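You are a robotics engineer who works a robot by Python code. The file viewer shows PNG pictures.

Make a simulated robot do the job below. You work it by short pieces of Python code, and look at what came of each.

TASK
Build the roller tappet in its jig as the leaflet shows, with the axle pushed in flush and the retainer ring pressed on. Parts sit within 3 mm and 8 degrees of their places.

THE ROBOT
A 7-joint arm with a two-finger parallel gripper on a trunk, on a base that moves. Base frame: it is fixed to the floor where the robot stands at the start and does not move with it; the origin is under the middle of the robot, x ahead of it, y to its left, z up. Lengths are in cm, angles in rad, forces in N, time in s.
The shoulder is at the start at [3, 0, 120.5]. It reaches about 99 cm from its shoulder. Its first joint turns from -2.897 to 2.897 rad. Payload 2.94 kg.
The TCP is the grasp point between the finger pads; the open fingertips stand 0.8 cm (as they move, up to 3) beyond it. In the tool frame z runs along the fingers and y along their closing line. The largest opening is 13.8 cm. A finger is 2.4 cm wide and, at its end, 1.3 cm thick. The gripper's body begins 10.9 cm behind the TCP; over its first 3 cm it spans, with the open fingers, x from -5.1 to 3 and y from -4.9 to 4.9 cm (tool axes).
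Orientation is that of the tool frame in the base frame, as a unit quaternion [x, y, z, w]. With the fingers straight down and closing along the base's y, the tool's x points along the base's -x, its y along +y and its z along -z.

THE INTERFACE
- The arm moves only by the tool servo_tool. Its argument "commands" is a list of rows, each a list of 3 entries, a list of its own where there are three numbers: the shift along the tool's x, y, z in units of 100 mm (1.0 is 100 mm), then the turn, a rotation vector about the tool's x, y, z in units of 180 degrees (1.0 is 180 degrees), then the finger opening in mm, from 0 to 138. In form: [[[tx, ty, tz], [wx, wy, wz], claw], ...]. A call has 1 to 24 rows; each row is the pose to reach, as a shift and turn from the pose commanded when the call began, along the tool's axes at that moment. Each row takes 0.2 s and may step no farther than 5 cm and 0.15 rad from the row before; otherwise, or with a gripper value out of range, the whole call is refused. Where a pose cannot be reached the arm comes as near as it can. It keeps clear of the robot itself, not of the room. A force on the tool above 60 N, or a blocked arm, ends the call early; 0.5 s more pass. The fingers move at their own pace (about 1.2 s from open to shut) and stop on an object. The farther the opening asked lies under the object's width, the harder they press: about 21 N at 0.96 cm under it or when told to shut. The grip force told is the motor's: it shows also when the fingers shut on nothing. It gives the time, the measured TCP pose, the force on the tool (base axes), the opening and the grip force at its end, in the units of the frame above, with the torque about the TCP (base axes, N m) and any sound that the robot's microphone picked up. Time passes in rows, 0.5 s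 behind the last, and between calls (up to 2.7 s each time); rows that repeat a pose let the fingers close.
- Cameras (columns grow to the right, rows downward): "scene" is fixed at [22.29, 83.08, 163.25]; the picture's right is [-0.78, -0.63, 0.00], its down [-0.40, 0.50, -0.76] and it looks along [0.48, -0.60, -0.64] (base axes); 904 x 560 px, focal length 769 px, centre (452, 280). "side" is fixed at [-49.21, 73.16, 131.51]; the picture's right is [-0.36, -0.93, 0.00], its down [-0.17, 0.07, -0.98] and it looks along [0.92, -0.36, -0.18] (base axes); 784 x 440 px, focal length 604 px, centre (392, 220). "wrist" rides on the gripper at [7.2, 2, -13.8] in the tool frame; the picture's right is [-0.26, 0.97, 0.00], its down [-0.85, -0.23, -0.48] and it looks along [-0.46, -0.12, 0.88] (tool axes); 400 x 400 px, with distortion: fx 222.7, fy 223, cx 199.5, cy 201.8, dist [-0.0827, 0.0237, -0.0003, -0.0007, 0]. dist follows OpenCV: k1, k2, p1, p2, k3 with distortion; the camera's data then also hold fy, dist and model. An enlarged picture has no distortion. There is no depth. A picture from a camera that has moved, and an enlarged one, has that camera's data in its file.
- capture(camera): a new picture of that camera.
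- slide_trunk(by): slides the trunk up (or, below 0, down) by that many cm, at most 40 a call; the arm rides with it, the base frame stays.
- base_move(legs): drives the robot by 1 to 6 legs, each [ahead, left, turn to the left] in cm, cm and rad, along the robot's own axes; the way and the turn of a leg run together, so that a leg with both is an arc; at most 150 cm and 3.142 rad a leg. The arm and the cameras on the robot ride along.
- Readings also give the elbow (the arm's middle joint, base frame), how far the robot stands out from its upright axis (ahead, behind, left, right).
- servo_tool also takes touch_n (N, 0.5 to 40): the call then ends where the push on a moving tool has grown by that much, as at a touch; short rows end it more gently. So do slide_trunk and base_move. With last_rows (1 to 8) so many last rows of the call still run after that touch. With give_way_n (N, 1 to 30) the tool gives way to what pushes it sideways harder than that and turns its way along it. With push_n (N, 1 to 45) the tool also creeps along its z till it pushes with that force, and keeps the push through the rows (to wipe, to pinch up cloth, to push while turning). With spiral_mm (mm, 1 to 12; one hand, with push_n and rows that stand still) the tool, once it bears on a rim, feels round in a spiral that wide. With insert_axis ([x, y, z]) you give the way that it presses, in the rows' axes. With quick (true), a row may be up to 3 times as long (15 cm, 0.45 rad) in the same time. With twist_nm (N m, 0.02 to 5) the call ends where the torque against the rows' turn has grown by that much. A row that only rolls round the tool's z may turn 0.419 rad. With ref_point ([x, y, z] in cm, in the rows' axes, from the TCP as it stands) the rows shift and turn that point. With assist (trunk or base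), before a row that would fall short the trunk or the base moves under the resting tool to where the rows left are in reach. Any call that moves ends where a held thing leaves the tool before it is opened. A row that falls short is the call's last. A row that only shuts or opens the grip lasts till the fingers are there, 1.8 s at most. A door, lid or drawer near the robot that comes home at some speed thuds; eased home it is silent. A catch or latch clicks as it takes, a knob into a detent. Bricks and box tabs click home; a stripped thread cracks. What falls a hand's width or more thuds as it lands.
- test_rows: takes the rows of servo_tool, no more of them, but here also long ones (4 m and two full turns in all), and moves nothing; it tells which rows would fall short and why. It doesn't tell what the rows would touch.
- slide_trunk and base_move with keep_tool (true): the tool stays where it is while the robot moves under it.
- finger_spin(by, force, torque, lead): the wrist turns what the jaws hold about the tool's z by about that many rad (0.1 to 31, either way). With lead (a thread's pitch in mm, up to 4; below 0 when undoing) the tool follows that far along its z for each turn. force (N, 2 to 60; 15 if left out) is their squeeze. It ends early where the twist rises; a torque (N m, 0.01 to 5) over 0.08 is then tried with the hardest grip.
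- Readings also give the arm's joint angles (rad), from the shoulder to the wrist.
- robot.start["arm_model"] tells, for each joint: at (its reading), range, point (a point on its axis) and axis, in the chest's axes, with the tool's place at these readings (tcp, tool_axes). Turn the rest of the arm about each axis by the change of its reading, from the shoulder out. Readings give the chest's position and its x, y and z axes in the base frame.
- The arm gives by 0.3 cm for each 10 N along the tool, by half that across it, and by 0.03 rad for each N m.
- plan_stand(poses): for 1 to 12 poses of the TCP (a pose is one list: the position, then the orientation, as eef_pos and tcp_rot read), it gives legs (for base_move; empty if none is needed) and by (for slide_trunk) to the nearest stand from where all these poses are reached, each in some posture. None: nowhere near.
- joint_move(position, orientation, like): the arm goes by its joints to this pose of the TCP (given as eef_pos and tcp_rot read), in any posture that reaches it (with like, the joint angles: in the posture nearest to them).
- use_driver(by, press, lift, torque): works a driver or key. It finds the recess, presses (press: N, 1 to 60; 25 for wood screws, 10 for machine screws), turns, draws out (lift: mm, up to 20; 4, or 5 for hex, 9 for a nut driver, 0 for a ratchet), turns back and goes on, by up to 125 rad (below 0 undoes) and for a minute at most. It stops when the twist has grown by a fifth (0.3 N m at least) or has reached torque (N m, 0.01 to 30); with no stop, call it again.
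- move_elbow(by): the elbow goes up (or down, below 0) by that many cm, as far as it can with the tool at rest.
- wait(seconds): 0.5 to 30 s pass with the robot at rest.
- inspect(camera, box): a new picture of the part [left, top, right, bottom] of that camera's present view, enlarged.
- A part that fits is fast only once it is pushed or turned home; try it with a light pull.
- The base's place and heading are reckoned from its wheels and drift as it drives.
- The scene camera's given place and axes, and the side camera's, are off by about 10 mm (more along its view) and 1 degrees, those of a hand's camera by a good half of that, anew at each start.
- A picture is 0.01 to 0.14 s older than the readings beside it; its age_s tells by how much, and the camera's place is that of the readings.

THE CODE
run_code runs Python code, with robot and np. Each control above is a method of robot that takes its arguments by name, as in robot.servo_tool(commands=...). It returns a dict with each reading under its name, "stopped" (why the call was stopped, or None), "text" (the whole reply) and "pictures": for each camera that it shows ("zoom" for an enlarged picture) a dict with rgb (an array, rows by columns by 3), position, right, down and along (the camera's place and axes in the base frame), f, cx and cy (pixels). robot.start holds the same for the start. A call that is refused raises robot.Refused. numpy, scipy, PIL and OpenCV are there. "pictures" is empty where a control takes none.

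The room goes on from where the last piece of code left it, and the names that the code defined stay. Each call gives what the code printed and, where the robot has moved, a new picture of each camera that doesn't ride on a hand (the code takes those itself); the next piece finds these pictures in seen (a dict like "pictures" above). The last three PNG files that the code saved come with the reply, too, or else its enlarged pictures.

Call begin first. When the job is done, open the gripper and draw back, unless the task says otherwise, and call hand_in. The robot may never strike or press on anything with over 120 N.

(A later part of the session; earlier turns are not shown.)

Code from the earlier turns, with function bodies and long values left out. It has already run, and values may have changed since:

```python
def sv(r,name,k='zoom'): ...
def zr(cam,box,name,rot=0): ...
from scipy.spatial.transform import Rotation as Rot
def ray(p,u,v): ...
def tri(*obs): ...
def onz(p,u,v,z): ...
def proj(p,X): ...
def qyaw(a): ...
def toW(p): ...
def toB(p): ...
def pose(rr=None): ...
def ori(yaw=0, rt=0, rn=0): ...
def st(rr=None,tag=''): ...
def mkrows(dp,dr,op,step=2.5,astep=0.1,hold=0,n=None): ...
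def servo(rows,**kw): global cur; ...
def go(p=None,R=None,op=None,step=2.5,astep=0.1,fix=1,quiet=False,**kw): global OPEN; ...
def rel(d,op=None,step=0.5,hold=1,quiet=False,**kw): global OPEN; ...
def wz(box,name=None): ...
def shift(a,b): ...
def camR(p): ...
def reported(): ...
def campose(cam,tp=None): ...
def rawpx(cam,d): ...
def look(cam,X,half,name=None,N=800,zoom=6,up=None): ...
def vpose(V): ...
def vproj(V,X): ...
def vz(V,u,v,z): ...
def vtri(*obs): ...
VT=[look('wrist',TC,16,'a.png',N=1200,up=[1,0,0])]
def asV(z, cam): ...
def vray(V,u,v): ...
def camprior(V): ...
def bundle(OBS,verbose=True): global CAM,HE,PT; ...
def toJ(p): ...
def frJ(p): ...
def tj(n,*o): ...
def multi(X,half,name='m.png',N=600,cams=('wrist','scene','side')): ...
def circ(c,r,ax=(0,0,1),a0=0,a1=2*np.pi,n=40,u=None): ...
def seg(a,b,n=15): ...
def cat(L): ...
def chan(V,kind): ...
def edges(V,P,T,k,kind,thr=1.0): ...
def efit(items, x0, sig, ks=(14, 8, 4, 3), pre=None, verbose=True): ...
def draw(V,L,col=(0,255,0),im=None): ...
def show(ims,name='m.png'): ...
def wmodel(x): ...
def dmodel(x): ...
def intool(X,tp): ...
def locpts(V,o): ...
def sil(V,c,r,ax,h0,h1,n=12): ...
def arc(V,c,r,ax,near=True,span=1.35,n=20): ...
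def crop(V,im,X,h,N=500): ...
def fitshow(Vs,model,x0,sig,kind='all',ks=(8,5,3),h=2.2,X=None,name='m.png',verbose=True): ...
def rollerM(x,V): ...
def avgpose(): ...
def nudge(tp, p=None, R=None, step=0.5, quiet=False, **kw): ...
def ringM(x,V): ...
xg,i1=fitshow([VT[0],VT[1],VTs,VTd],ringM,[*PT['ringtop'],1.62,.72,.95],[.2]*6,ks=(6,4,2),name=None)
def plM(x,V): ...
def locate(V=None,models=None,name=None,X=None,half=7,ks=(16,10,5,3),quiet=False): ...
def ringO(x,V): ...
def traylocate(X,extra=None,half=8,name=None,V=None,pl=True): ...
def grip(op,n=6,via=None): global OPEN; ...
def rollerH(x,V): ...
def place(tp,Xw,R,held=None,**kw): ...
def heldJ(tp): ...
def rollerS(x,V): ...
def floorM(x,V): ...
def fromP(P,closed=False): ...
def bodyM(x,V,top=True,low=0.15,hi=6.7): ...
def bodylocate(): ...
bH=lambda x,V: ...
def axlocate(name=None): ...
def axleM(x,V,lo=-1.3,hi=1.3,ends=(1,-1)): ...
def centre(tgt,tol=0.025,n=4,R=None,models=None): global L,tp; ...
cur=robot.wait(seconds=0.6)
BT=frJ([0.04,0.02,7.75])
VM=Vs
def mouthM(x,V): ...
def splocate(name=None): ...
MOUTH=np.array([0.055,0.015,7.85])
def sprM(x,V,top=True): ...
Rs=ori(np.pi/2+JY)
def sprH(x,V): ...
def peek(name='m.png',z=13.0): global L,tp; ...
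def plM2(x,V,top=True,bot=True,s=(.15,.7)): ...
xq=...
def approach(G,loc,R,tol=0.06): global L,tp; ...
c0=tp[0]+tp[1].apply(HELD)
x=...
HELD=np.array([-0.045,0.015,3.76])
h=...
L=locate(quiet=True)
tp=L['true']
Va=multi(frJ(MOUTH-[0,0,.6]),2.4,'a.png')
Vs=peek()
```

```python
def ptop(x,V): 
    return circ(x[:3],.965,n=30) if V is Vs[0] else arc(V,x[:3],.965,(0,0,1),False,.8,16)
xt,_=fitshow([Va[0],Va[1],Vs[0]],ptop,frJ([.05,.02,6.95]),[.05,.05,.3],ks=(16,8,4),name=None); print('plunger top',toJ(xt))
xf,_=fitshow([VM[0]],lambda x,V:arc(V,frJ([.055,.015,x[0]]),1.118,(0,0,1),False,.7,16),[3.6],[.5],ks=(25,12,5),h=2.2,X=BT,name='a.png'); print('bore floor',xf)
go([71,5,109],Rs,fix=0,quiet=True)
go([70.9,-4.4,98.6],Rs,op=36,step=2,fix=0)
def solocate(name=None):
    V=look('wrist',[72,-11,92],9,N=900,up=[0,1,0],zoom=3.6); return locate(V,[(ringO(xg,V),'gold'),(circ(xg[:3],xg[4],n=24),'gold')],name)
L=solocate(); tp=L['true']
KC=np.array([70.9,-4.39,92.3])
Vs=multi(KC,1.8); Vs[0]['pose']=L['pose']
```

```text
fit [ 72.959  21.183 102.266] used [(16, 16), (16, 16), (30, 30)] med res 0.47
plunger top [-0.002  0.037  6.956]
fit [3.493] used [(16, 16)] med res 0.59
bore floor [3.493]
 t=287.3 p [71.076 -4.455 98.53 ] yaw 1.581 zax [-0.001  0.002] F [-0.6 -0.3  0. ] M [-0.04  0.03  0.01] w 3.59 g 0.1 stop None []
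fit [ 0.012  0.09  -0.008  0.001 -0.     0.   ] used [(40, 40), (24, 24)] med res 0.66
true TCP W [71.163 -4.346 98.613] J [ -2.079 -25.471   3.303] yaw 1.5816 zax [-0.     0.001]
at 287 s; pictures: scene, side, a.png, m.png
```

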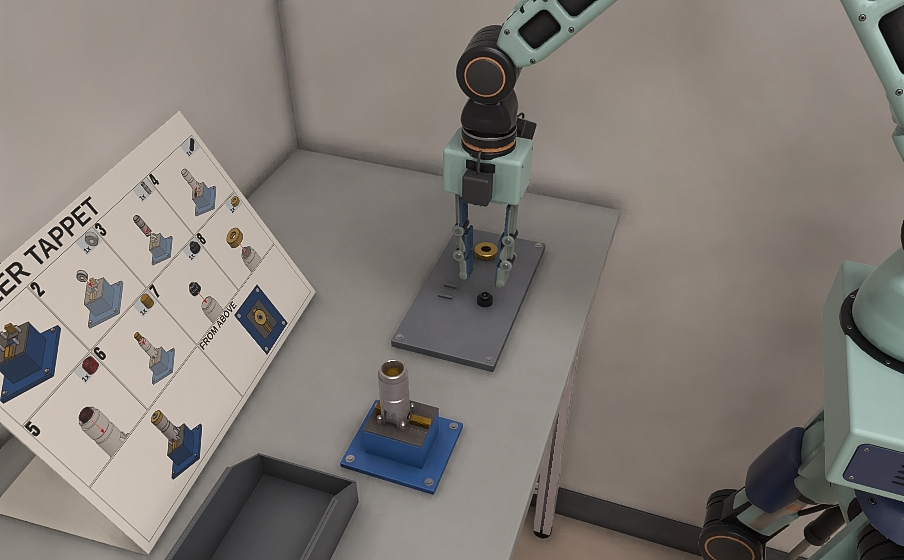

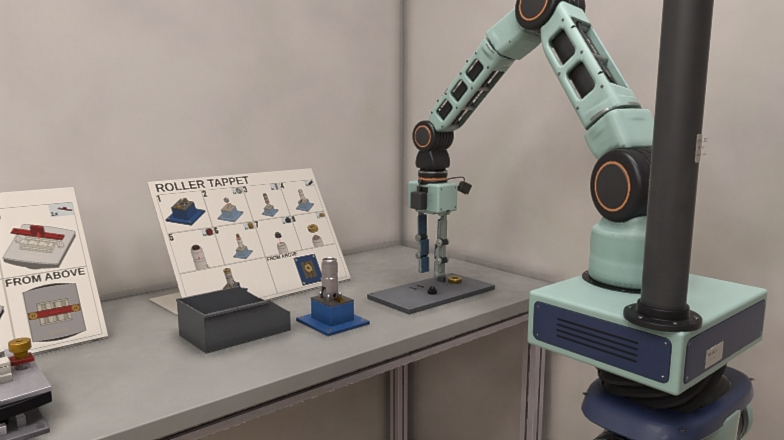

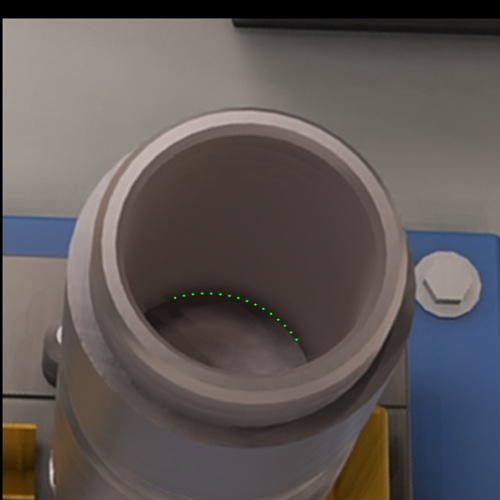

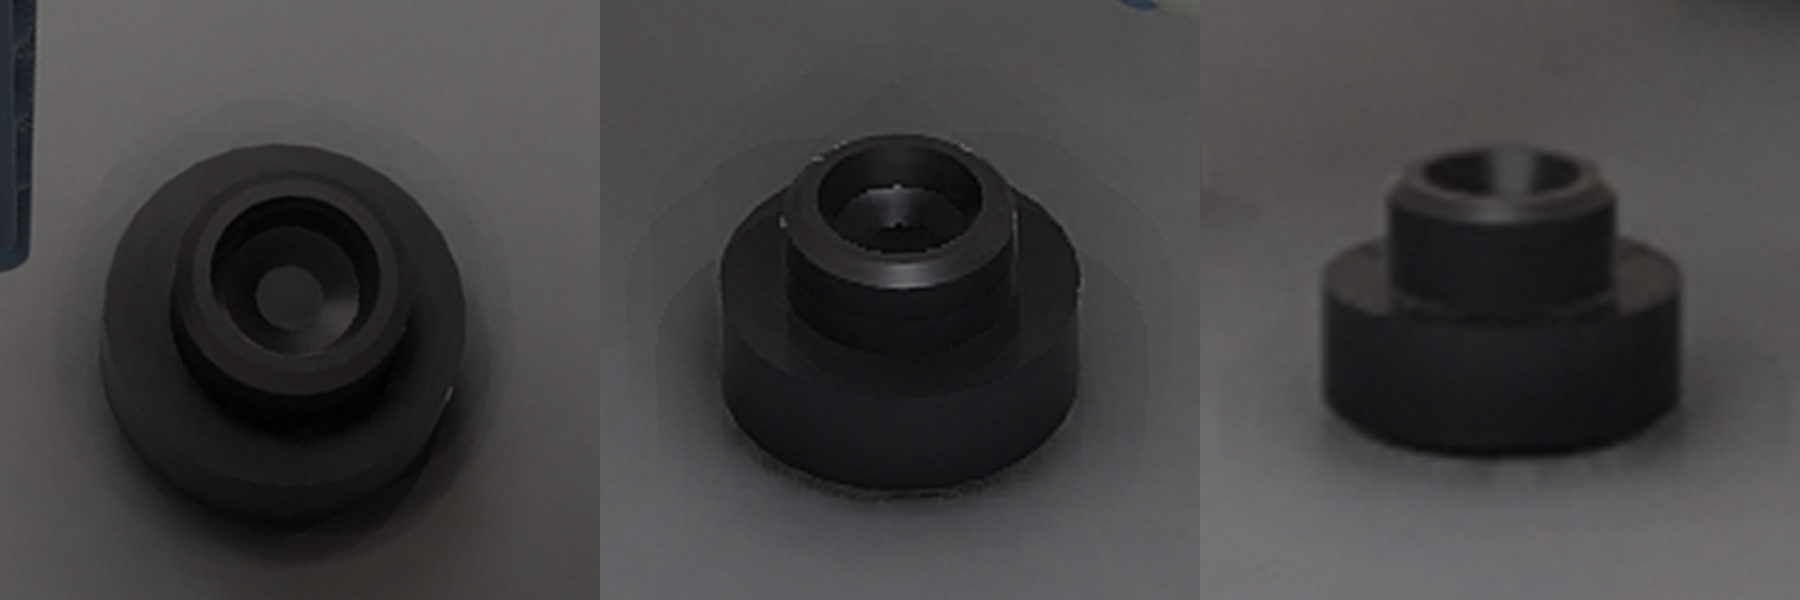

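```python
KD=np.array([1.075,.83,.685,1.45])
def soM(x,V,held=False):
    c=x[:3];Z=Rot.from_rotvec([x[3],x[4],0]).apply([0,0,1.]);r,hf,rn,h=(x[5:9] if len(x)>5 else KD);L=[]
    if V['cam']=='wrist': L+=[arc(V,c+Z*hf,r,Z,False,1.3,20),arc(V,c+Z*.1,r,Z,True,1.0,14),circ(c+Z*h,.47,Z,n=16)]
    elif V['cam']=='scene': L+=[sil(V,c,r,Z,.15,.7,8),arc(V,c+Z*.1,r,Z,True,1.0,14),circ(c+Z*h,.47,Z,n=16)]
    else:
        L+=[sil(V,c,r,Z,.15,.7,8),arc(V,c,r-.1,Z,True,.6,10)]
        if not held: L+=[sil(V,c,rn,Z,1.1,1.3,4),arc(V,c+Z*h,rn-.1,Z,False,.7,8)]
    return cat(L)
xk,_=fitshow(Vs,soM,[70.9,-4.39,91.61,0,0,*KD],[.1,.1,.05,.002,.002,.05,.1,.05,.1],ks=(14,7,4),h=1.8,X=KC,name='a.png'); KD=xk[5:]
G=np.array([xk[0],xk[1],xk[2]+KD[1]+0.1+2.5]); OPEN=28
def solocate(name=None):
    V=look('wrist',[72,-9,92],9,N=900,up=[0,1,0],zoom=3.6); return locate(V,[(ringO(xg,V),'gold'),(soM(xk,V),'all')],name,quiet=True)
approach(G,solocate,Rs)
Vs=multi(KC+[0,0,.4],2.4)
```

```text
fit [70.897 -4.395 91.612  0.     0.     1.066  0.895  0.676  1.457] used [(44, 50), (40, 46), (41, 42)] med res 0.68
true TCP W [70.812 -4.468 96.398] J [ -2.431 -25.589   1.088] yaw 1.5820 zax [-0.     0.001]
true TCP W [70.97  -4.412 95.078] J [ -2.272 -25.535  -0.232] yaw 1.5820 zax [-0.002  0.001]
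true TCP W [70.933 -4.322 95.056] J [ -2.308 -25.444  -0.254] yaw 1.5819 zax [-0.     0.001]
true TCP W [70.881 -4.448 95.052] J [ -2.362 -25.57   -0.258] yaw 1.5809 zax [0.001 0.001]
left [0.016 0.053 0.054] None
at 291 s; pictures: scene, side, a.png, m.png
```

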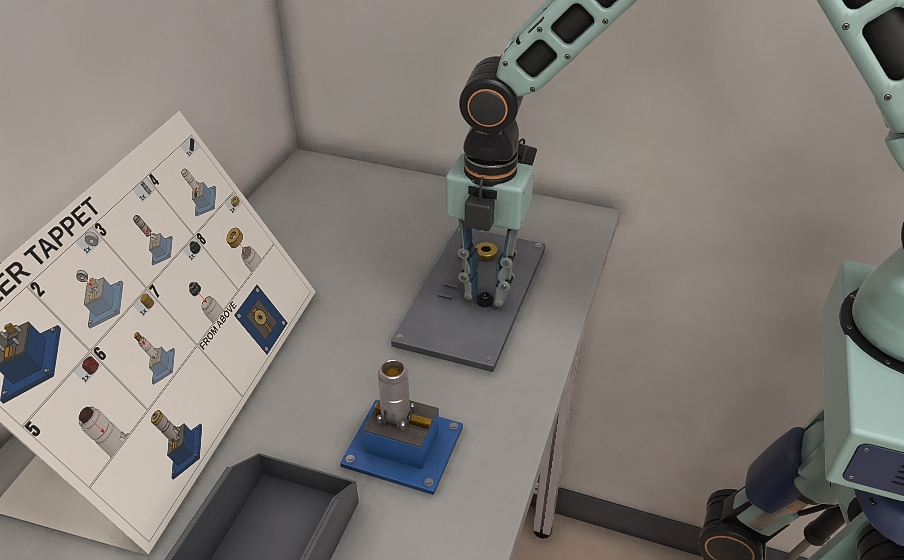

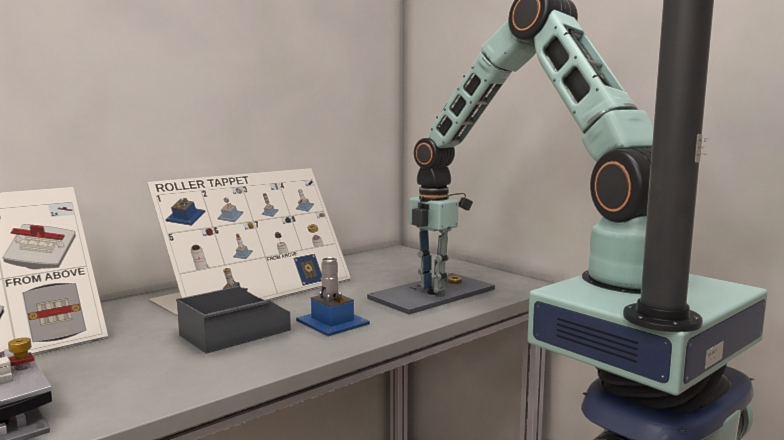

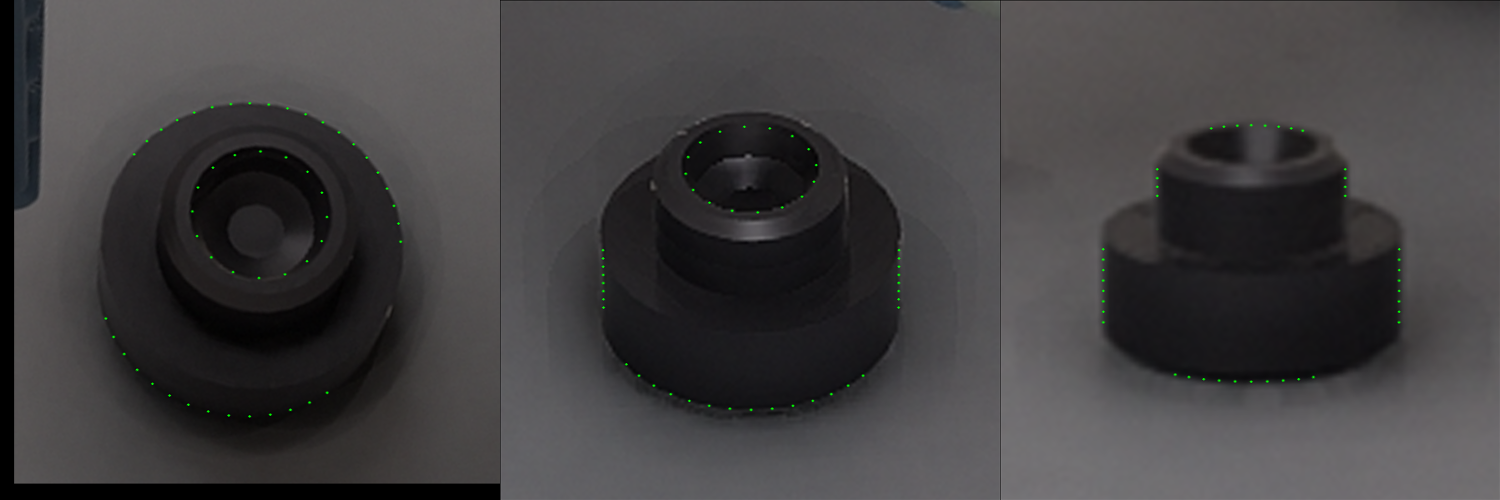

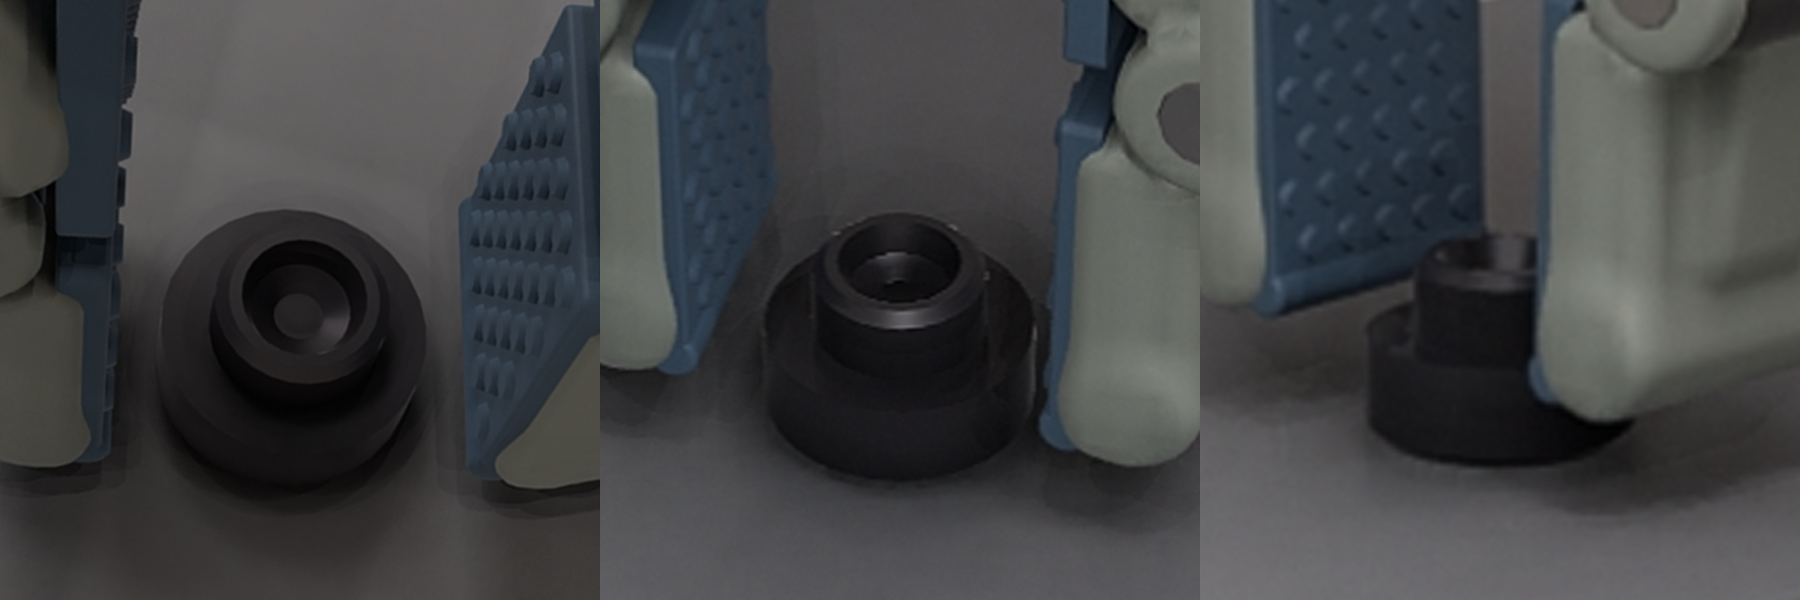

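```python
grip(17,6); grip(6,5)
HELD=intool(xk[:3],tp); HELD[1]=0.02; print(HELD)
rel([0,0,1.5],step=0.3)
Vs=multi(KC+[0,0,1.8],2.4)
```

```text
grip t=294.3 p [70.873 -4.554 94.96 ] yaw 1.580 zax [0.    0.003] F [0.4 0.3 0.3] M [-0.03 -0.04  0.01] w 1.71 g 0.3 stop None []
grip t=296.2 p [70.873 -4.554 94.95 ] yaw 1.580 zax [0.    0.003] F [ 0.2 -0.1  0. ] M [0.   0.04 0.04] w 1.4 g 11.7 stop None []
[-0.05  0.02  3.44]
 t=297.8 p [70.89  -4.443 96.42 ] yaw 1.580 zax [0.    0.003] F [-0.1 -1.  -1. ] M [-0.    0.02 -0.01] w 1.4 g 11.8 stop None []
at 298 s; pictures: scene, side, m.png
```

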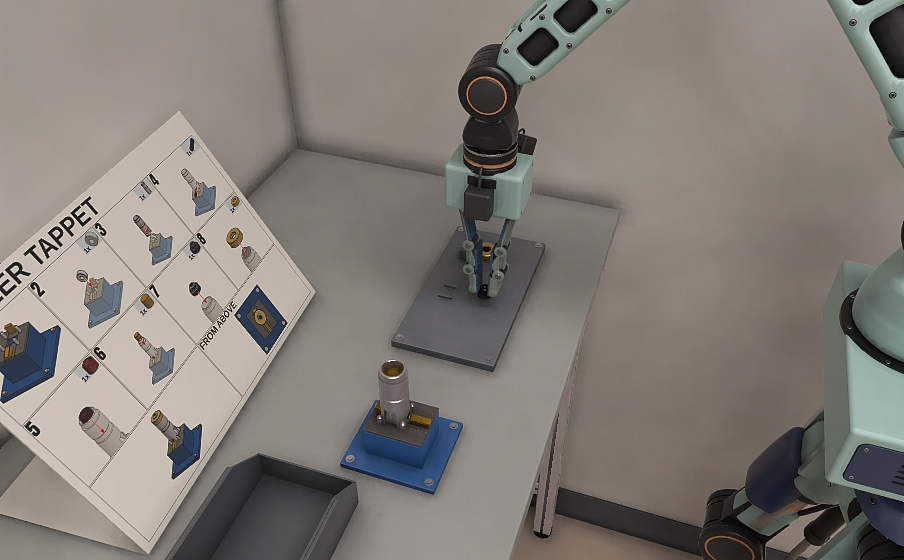

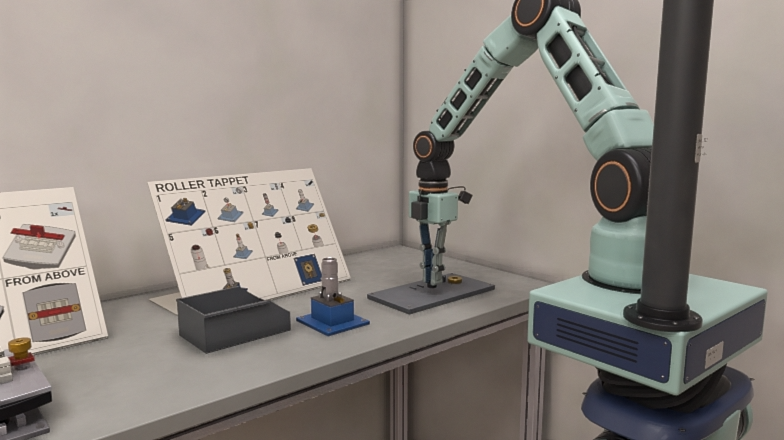

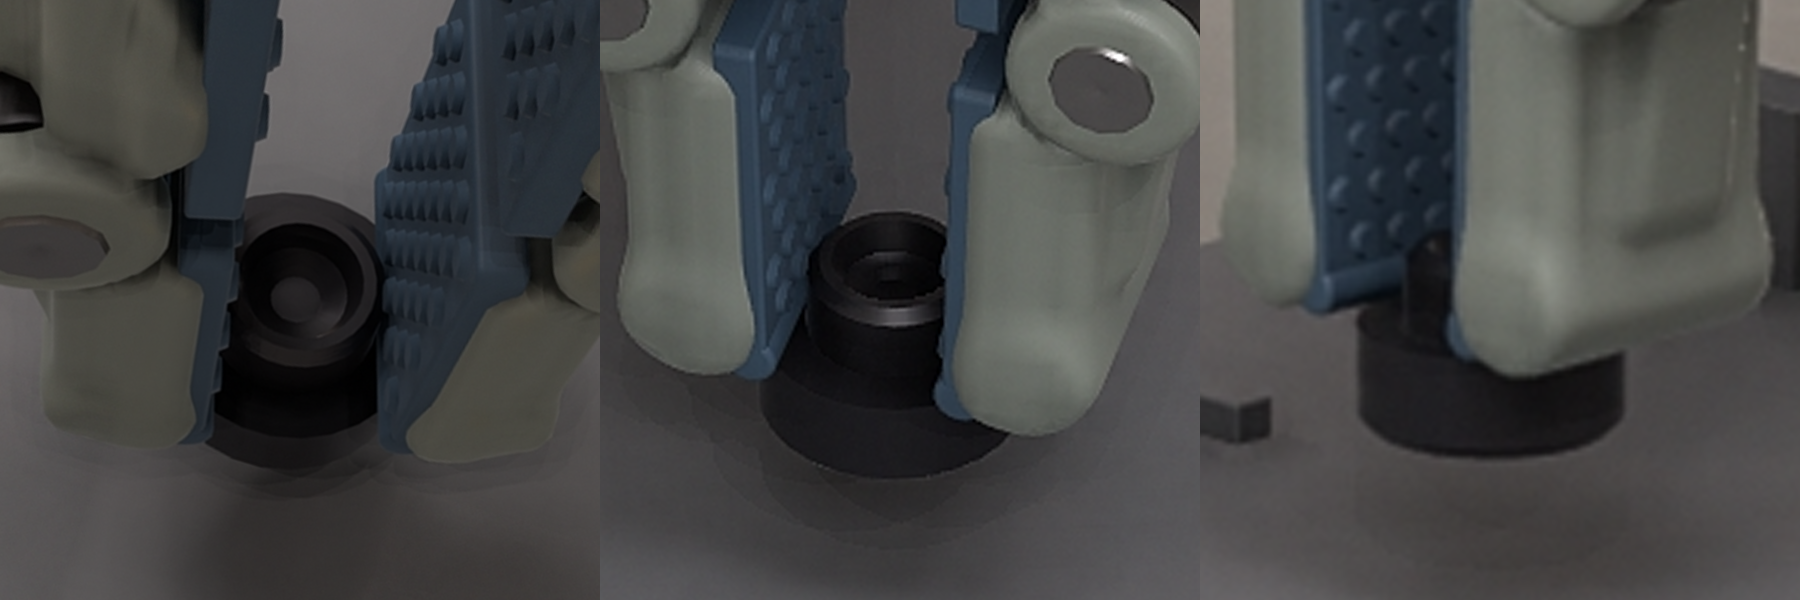

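```python
go([70.9,-4.4,109.3],step=1.8,fix=0,quiet=True)
go(frJ([0.05,0,13.9]),Rs,step=2,fix=0)
L=locate(quiet=True); tp=L['true']
place(tp,frJ(MOUTH+[0,0,0.6]),Rs,step=0.4)
L=locate(quiet=True); tp=L['true']; c0=tp[0]+tp[1].apply(HELD); print(toJ(c0))
Vs=multi(c0+[0,0,.3],2.4,None); Vs[0]['pose']=L['pose']
x,_=fitshow(Vs,lambda x,V: soM(x,V,True),[*c0,0,0],[.1,.1,.1,.01,.01],ks=(12,7,4),h=2.4,X=c0+[0,0,.3]); print('socket J',toJ(x[:3]),intool(x[:3],tp))
```

```text
t=303.0 p [ 72.837  21.011 109.36 ] yaw 1.580 zax [0.    0.003] F [-0.3 -0.4  0.1] M [-0.01 -0.01  0.  ] w 1.4 g 11.5 stop None []
true TCP W [ 72.927  20.968 109.381] J [-0.036 -0.177 14.071] yaw 1.5820 zax [0.002 0.002]
 t=304.4 p [ 73.101  21.1   107.02 ] yaw 1.581 zax [-0.007 -0.01 ] F [-0.3 -0.8 -0.4] M [0.05 0.02 0.02] w 1.4 g 11.7 stop None []
true TCP W [ 73.081  21.134 107.026] J [ 0.119 -0.014 11.716] yaw 1.5814 zax [-0.007 -0.011]
[ 0.076 -0.002  8.276]
fit [ 73.06   21.145 103.589  -0.003   0.002] used [(40, 50), (29, 46), (25, 26)] med res 1.06
socket J [ 0.099 -0.002  8.279] [-0.05  -0.003  3.437]
at 304 s; pictures: scene, side, m.png
```

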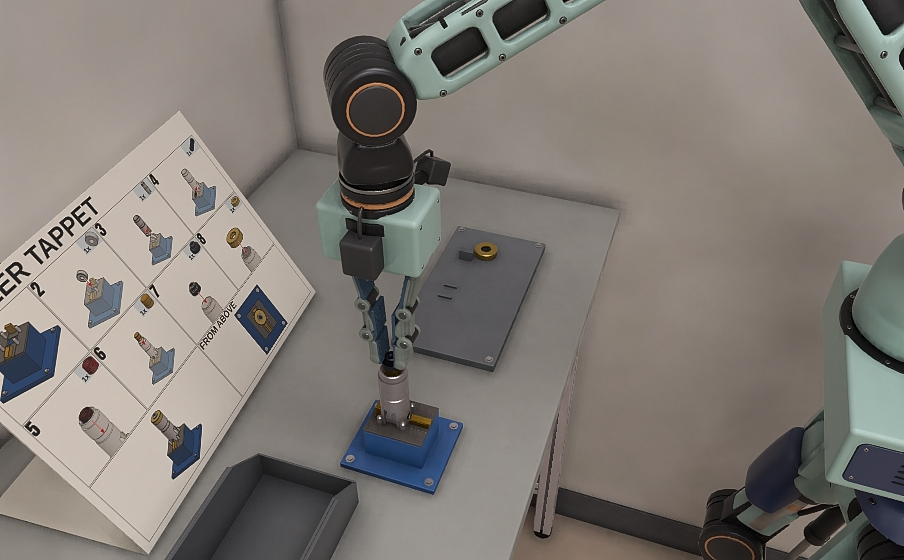

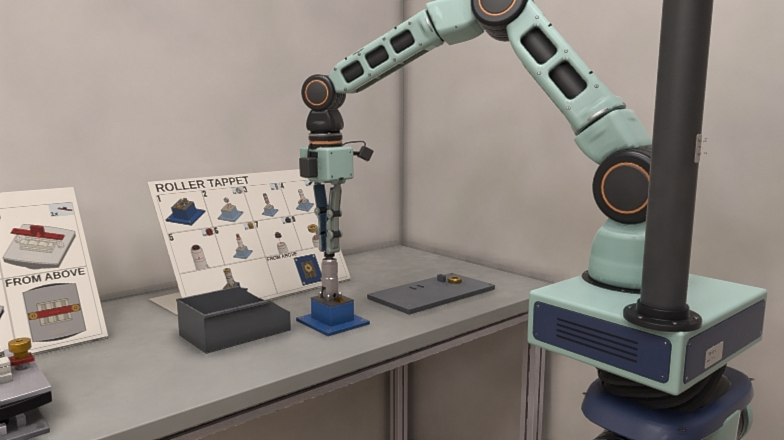

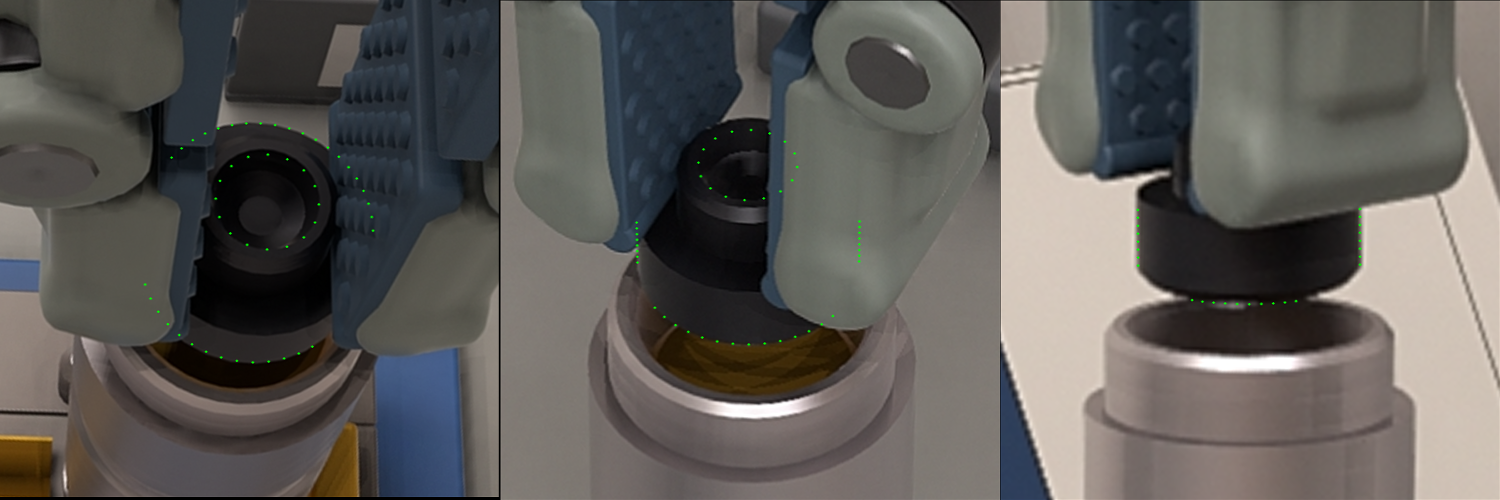

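```python
HELD=np.array([-0.05,0.005,3.44])
rel([-0.03,0.01,-0.3],step=0.08,touch_n=3)
h=centre(MOUTH[:2],tol=0.04,n=3)
rel([0,0,-0.55],step=0.05,touch_n=3)
h=centre(MOUTH[:2],tol=0.06,n=2)
if not cur['stopped']:
    rel([0,0,-(h[2]-6.9)],step=0.04,touch_n=2.5)
    h=centre(MOUTH[:2],n=1)
Vs=multi(frJ(MOUTH),2.4)
```

```text
t=305.6 p [ 72.925  20.991 106.64 ] yaw 1.581 zax [-0.005 -0.011] F [ 0.5 -0.6 -0.2] M [-0.03 -0.01 -0.03] w 1.4 g 11.2 stop None []
true TCP W [ 72.956  20.968 106.704] J [-0.008 -0.179 11.394] yaw 1.5818 zax [-0.004 -0.011]
   held [-0.028 -0.167  7.954]
true TCP W [ 73.103  21.139 106.663] J [ 0.142 -0.008 11.353] yaw 1.5823 zax [-0.006 -0.011]
   held [0.117 0.005 7.913]
true TCP W [ 73.064  21.124 106.691] J [ 0.102 -0.024 11.381] yaw 1.5821 zax [-0.004 -0.011]
   held [ 0.083 -0.011  7.94 ]
 t=309.5 p [ 73.168  21.203 106.21 ] yaw 1.581 zax [-0.006 -0.009] F [-0.9  0.2  1. ] M [0.01 0.01 0.01] w 1.4 g 11.3 stop None []
true TCP W [ 73.142  21.108 106.197] J [ 0.18  -0.04  10.887] yaw 1.5819 zax [-0.006 -0.011]
   held [ 0.153 -0.027  7.447]
true TCP W [ 73.08   21.159 106.174] J [ 0.118  0.012 10.864] yaw 1.5818 zax [-0.005 -0.011]
   held [0.096 0.025 7.423]
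 t=313.2 p [ 72.998  21.262 105.66 ] yaw 1.581 zax [-0.007 -0.01 ] F [-0.1 -1.  -0.1] M [-0.03 -0.01 -0.01] w 1.4 g 11.4 stop None []
true TCP W [ 73.069  21.21  105.698] J [ 0.108  0.062 10.388] yaw 1.5820 zax [-0.006 -0.012]
   held [0.082 0.073 6.948]
at 313 s; pictures: scene, side, m.png
```

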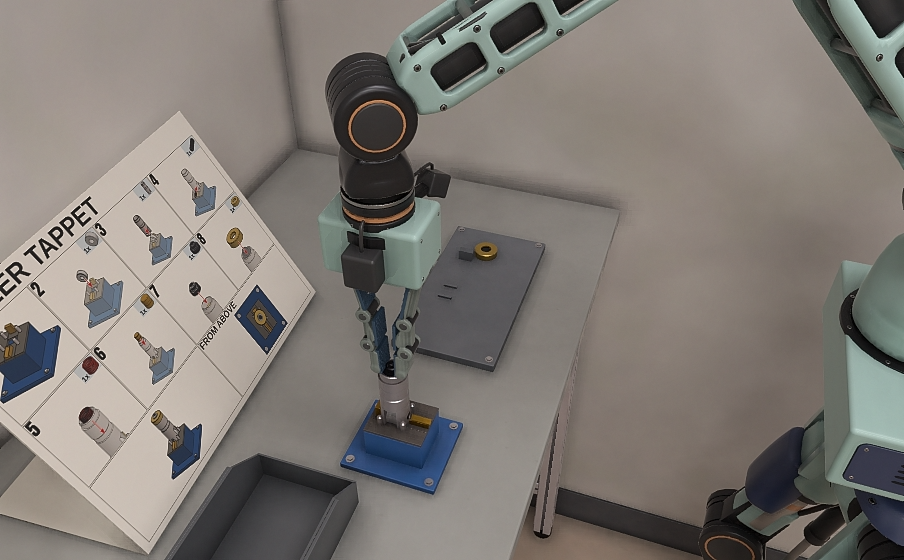

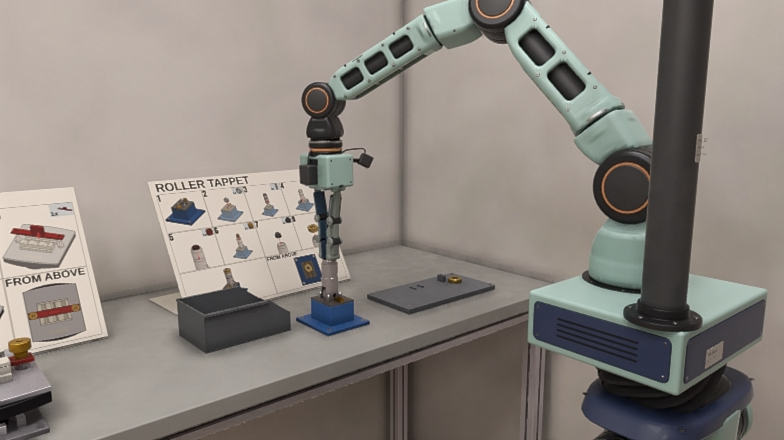

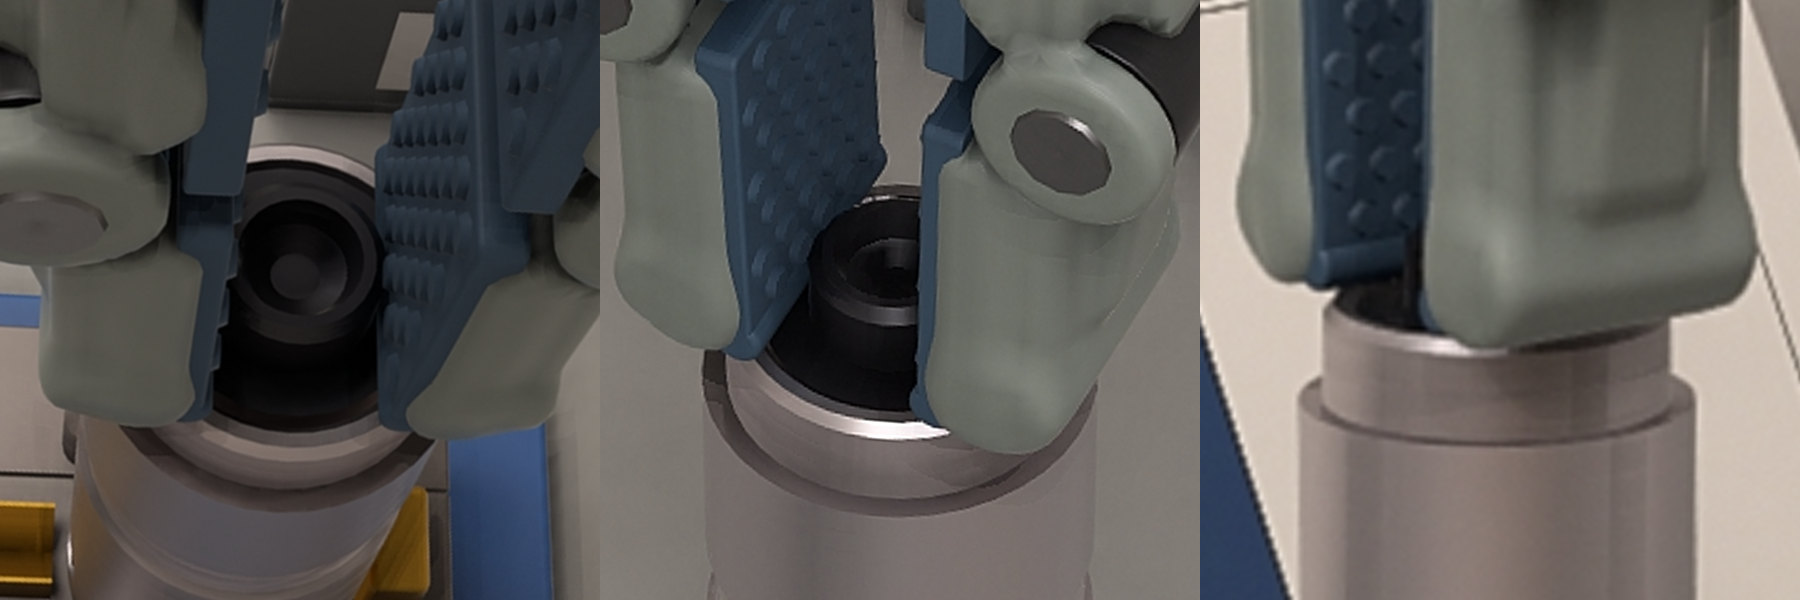

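```python
rel([-0.02,-0.04,0.03],step=0.05,quiet=True)
grip(22,5)
rel([0,0,2.8],step=0.6,op=60)
L=locate(quiet=True); tp=L['true']
Vs=multi(frJ(MOUTH),2.4,None); Vs[0]['pose']=L['pose']
def soTop(x,V):
    c=x[:3];Z=np.array([0,0,1.]);h=KD[3]
    if V['cam']=='side': return cat([sil(V,c,KD[2],Z,1.15,1.33,4),arc(V,c+Z*h,KD[2]-.1,Z,False,.7,8)])
    return circ(c+Z*h,.485,Z,n=16)
x,_=fitshow(Vs,soTop,frJ([.05,.02,6.96]),[.1,.1,.2],ks=(12,7,4),h=2.4,X=frJ(MOUTH),name='a.png'); print('socket base J',toJ(x[:3]))
go([74,5,109.5],Rs,fix=0,quiet=True)
go([74.1,-14.8,99],Rs,op=50,step=2,fix=0); print(toW(cur['elbow']))
TM4=cat([circ(PT[k],0.51,n=30) for k in ('tNR','tFR')])
def rglocate(name=None):
    V=look('wrist',[73.5,-17.5,92],8,N=900,up=[0,1,0],zoom=3.6); return locate(V,[(ringO(xg,V),'gold'),(TM4,'all')],name)
L=rglocate(); tp=L['true']
GC=xg[:3]-[0,0,.5]
Vs=multi(GC,2.4); Vs[0]['pose']=L['pose']
```

```text
grip t=315.9 p [ 73.005  21.25  105.68 ] yaw 1.580 zax [-0.006 -0.005] F [-0.8  0.4 -0.1] M [-0.02 -0.02  0.  ] w 2.17 g 0.0 stop None []
 t=317.3 p [ 73.043  21.056 108.62 ] yaw 1.580 zax [-0.006 -0.005] F [ 0.7  0.1 -0.8] M [-0.03  0.   -0.01] w 5.94 g 0.0 stop None []
true TCP W [ 73.079  21.082 108.607] J [ 0.117 -0.065 13.297] yaw 1.5817 zax [-0.007 -0.005]
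fit [ 73.029  21.195 102.287] used [(16, 16), (15, 16), (16, 16)] med res 0.68
socket base J [0.068 0.048 6.977]
 t=322.2 p [ 74.52  -14.729  98.92 ] yaw 1.593 zax [0.004 0.001] F [ 0.3  0.3 -0.1] M [0.   0.06 0.  ] w 4.97 g 0.0 stop None []
[ 45.82  -11.123 145.84 ]
fit [-0.048  0.028  0.011  0.001  0.    -0.   ] used [(40, 40), (60, 60)] med res 0.57
true TCP W [ 74.508 -14.774  98.973] J [  1.151 -35.935   3.663] yaw 1.5917 zax [0.004 0.001]
at 322 s; pictures: scene, side, a.png, m.png
```

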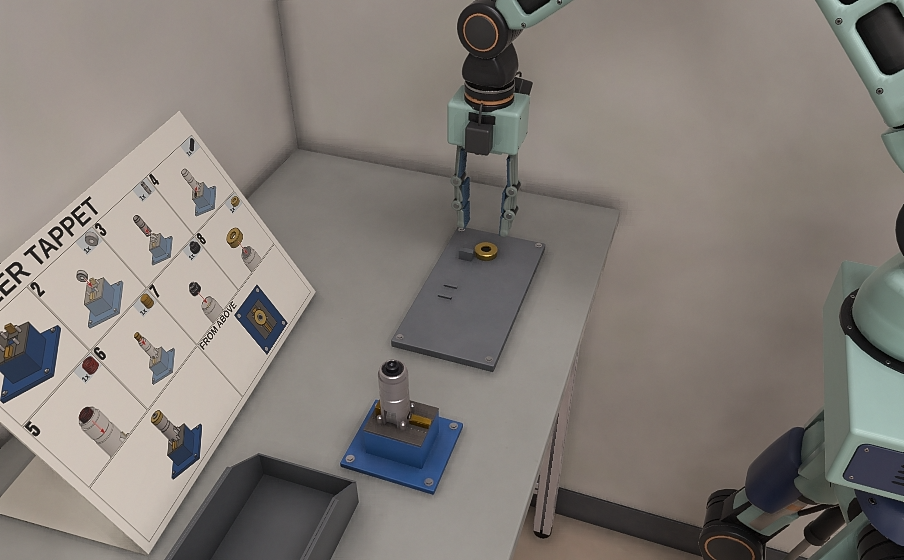

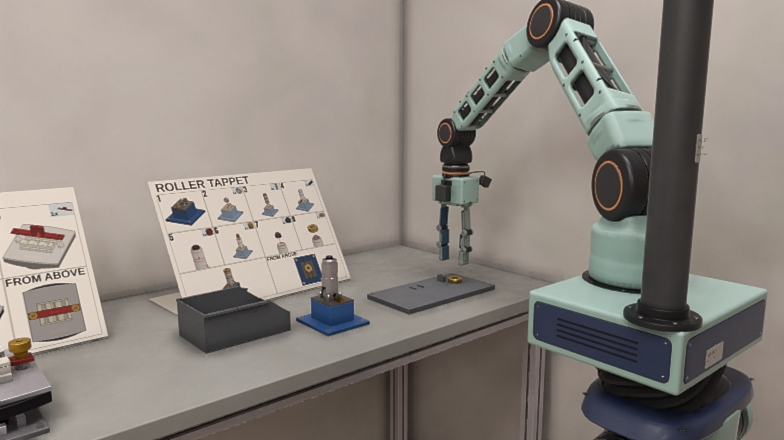

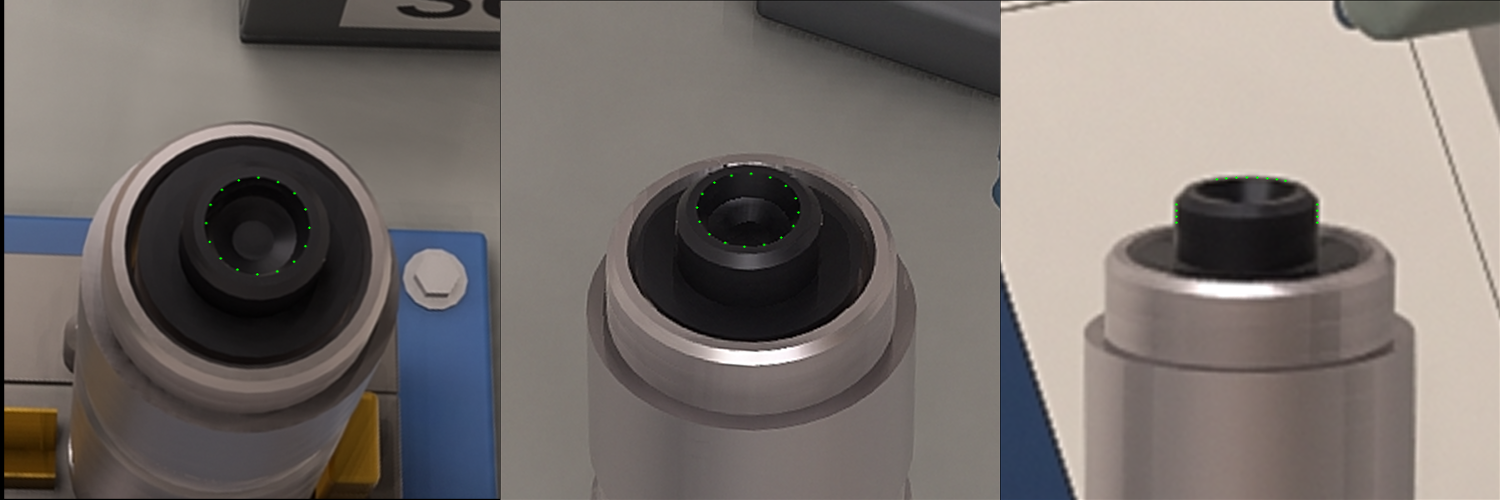

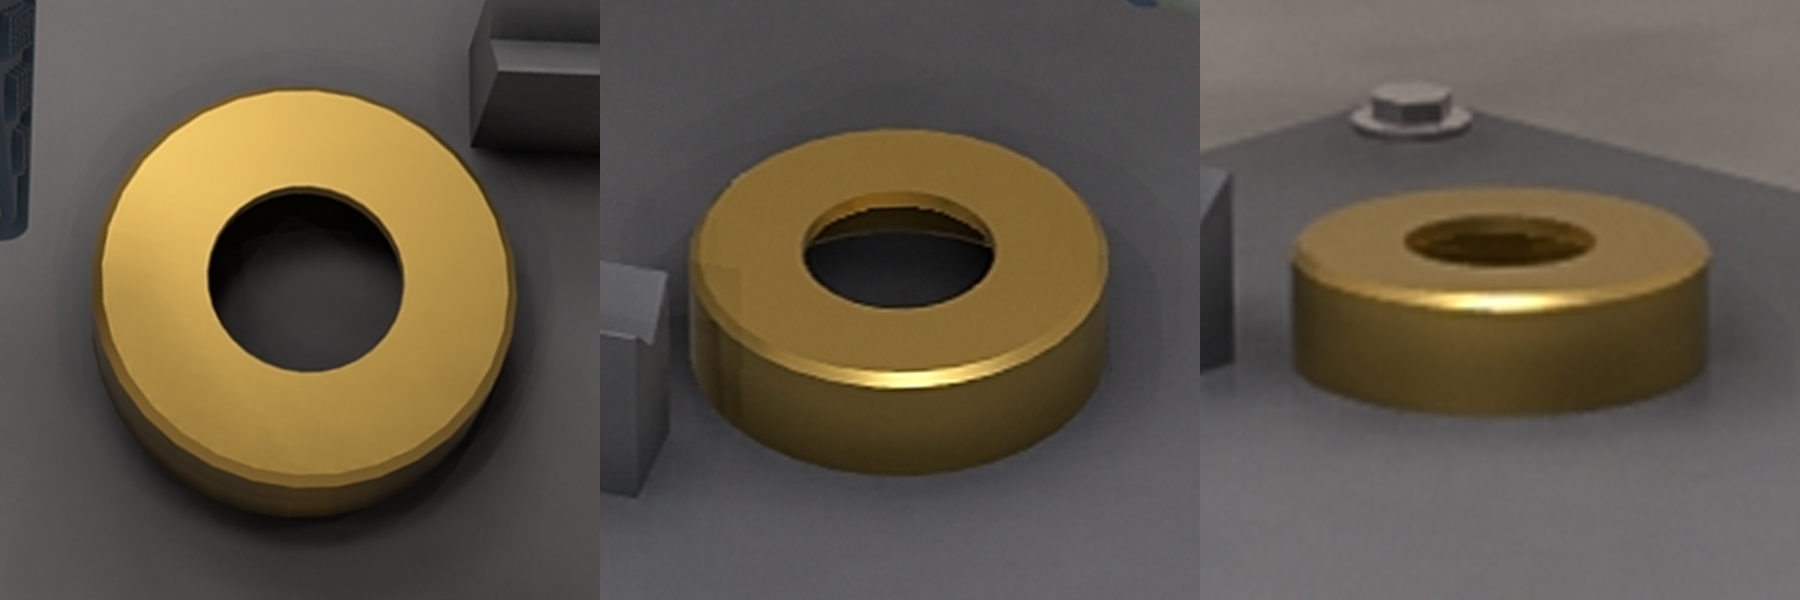

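```python
xg2,_=fitshow(Vs,ringM,xg,[.1]*6,ks=(10,6,3),name=None); print(xg2-xg)
for uv in [(699,898),(701,943),(798,943)]: print(vz(VT[1],*uv,93.1)-xg2[:3])
Rg=ori(np.pi/2-0.4); OPEN=46
G=np.array([xg2[0],xg2[1],91.61+0.22+2.5])
nudge(tp,G+[0,0,3.2],Rg,step=0.6); L=rglocate(); tp=L['true']
approach(G,rglocate,Rg)
Vs=multi(GC+[0,0,.4],3.2)
```

```text
fit [ 74.11  -14.796  92.584   1.654   0.764   0.992] used [(60, 64), (63, 64), (64, 64)] med res 0.83
[ 0.012 -0.021 -0.007 -0.007  0.002  0.012]
[1.4   2.489 0.516]
[1.42  1.586 0.516]
[3.41  1.585 0.516]
 t=323.7 p [ 73.894 -14.977  97.45 ] yaw 1.164 zax [-0.003  0.001] F [-0.6 -0.3 -0.6] M [-0.   -0.01  0.02] w 4.58 g 0.1 stop None []
fit [-0.045  0.139  0.068  0.001  0.     0.001] used [(38, 40), (60, 60)] med res 0.57
true TCP W [ 73.866 -14.867  97.572] J [  0.509 -36.021   2.262] yaw 1.1640 zax [-0.003  0.001]
fit [-0.007 -0.013  0.074  0.     0.     0.   ] used [(38, 40), (60, 60)] med res 0.68
true TCP W [ 74.085 -14.768  95.429] J [  0.728 -35.924   0.119] yaw 1.1738 zax [-0.004 -0.007]
fit [ 0.077  0.119  0.13   0.    -0.     0.   ] used [(38, 40), (60, 60)] med res 0.68
true TCP W [ 74.26  -14.81   94.369] J [  0.903 -35.968  -0.941] yaw 1.1742 zax [-0.004 -0.008]
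fit [ 0.083  0.115  0.064  0.    -0.     0.   ] used [(38, 40), (60, 60)] med res 0.68
true TCP W [ 74.096 -14.757  94.296] J [  0.74  -35.914  -1.014] yaw 1.1743 zax [-0.003 -0.007]
left [ 0.014 -0.039  0.034] None
at 327 s; pictures: scene, side, m.png
```

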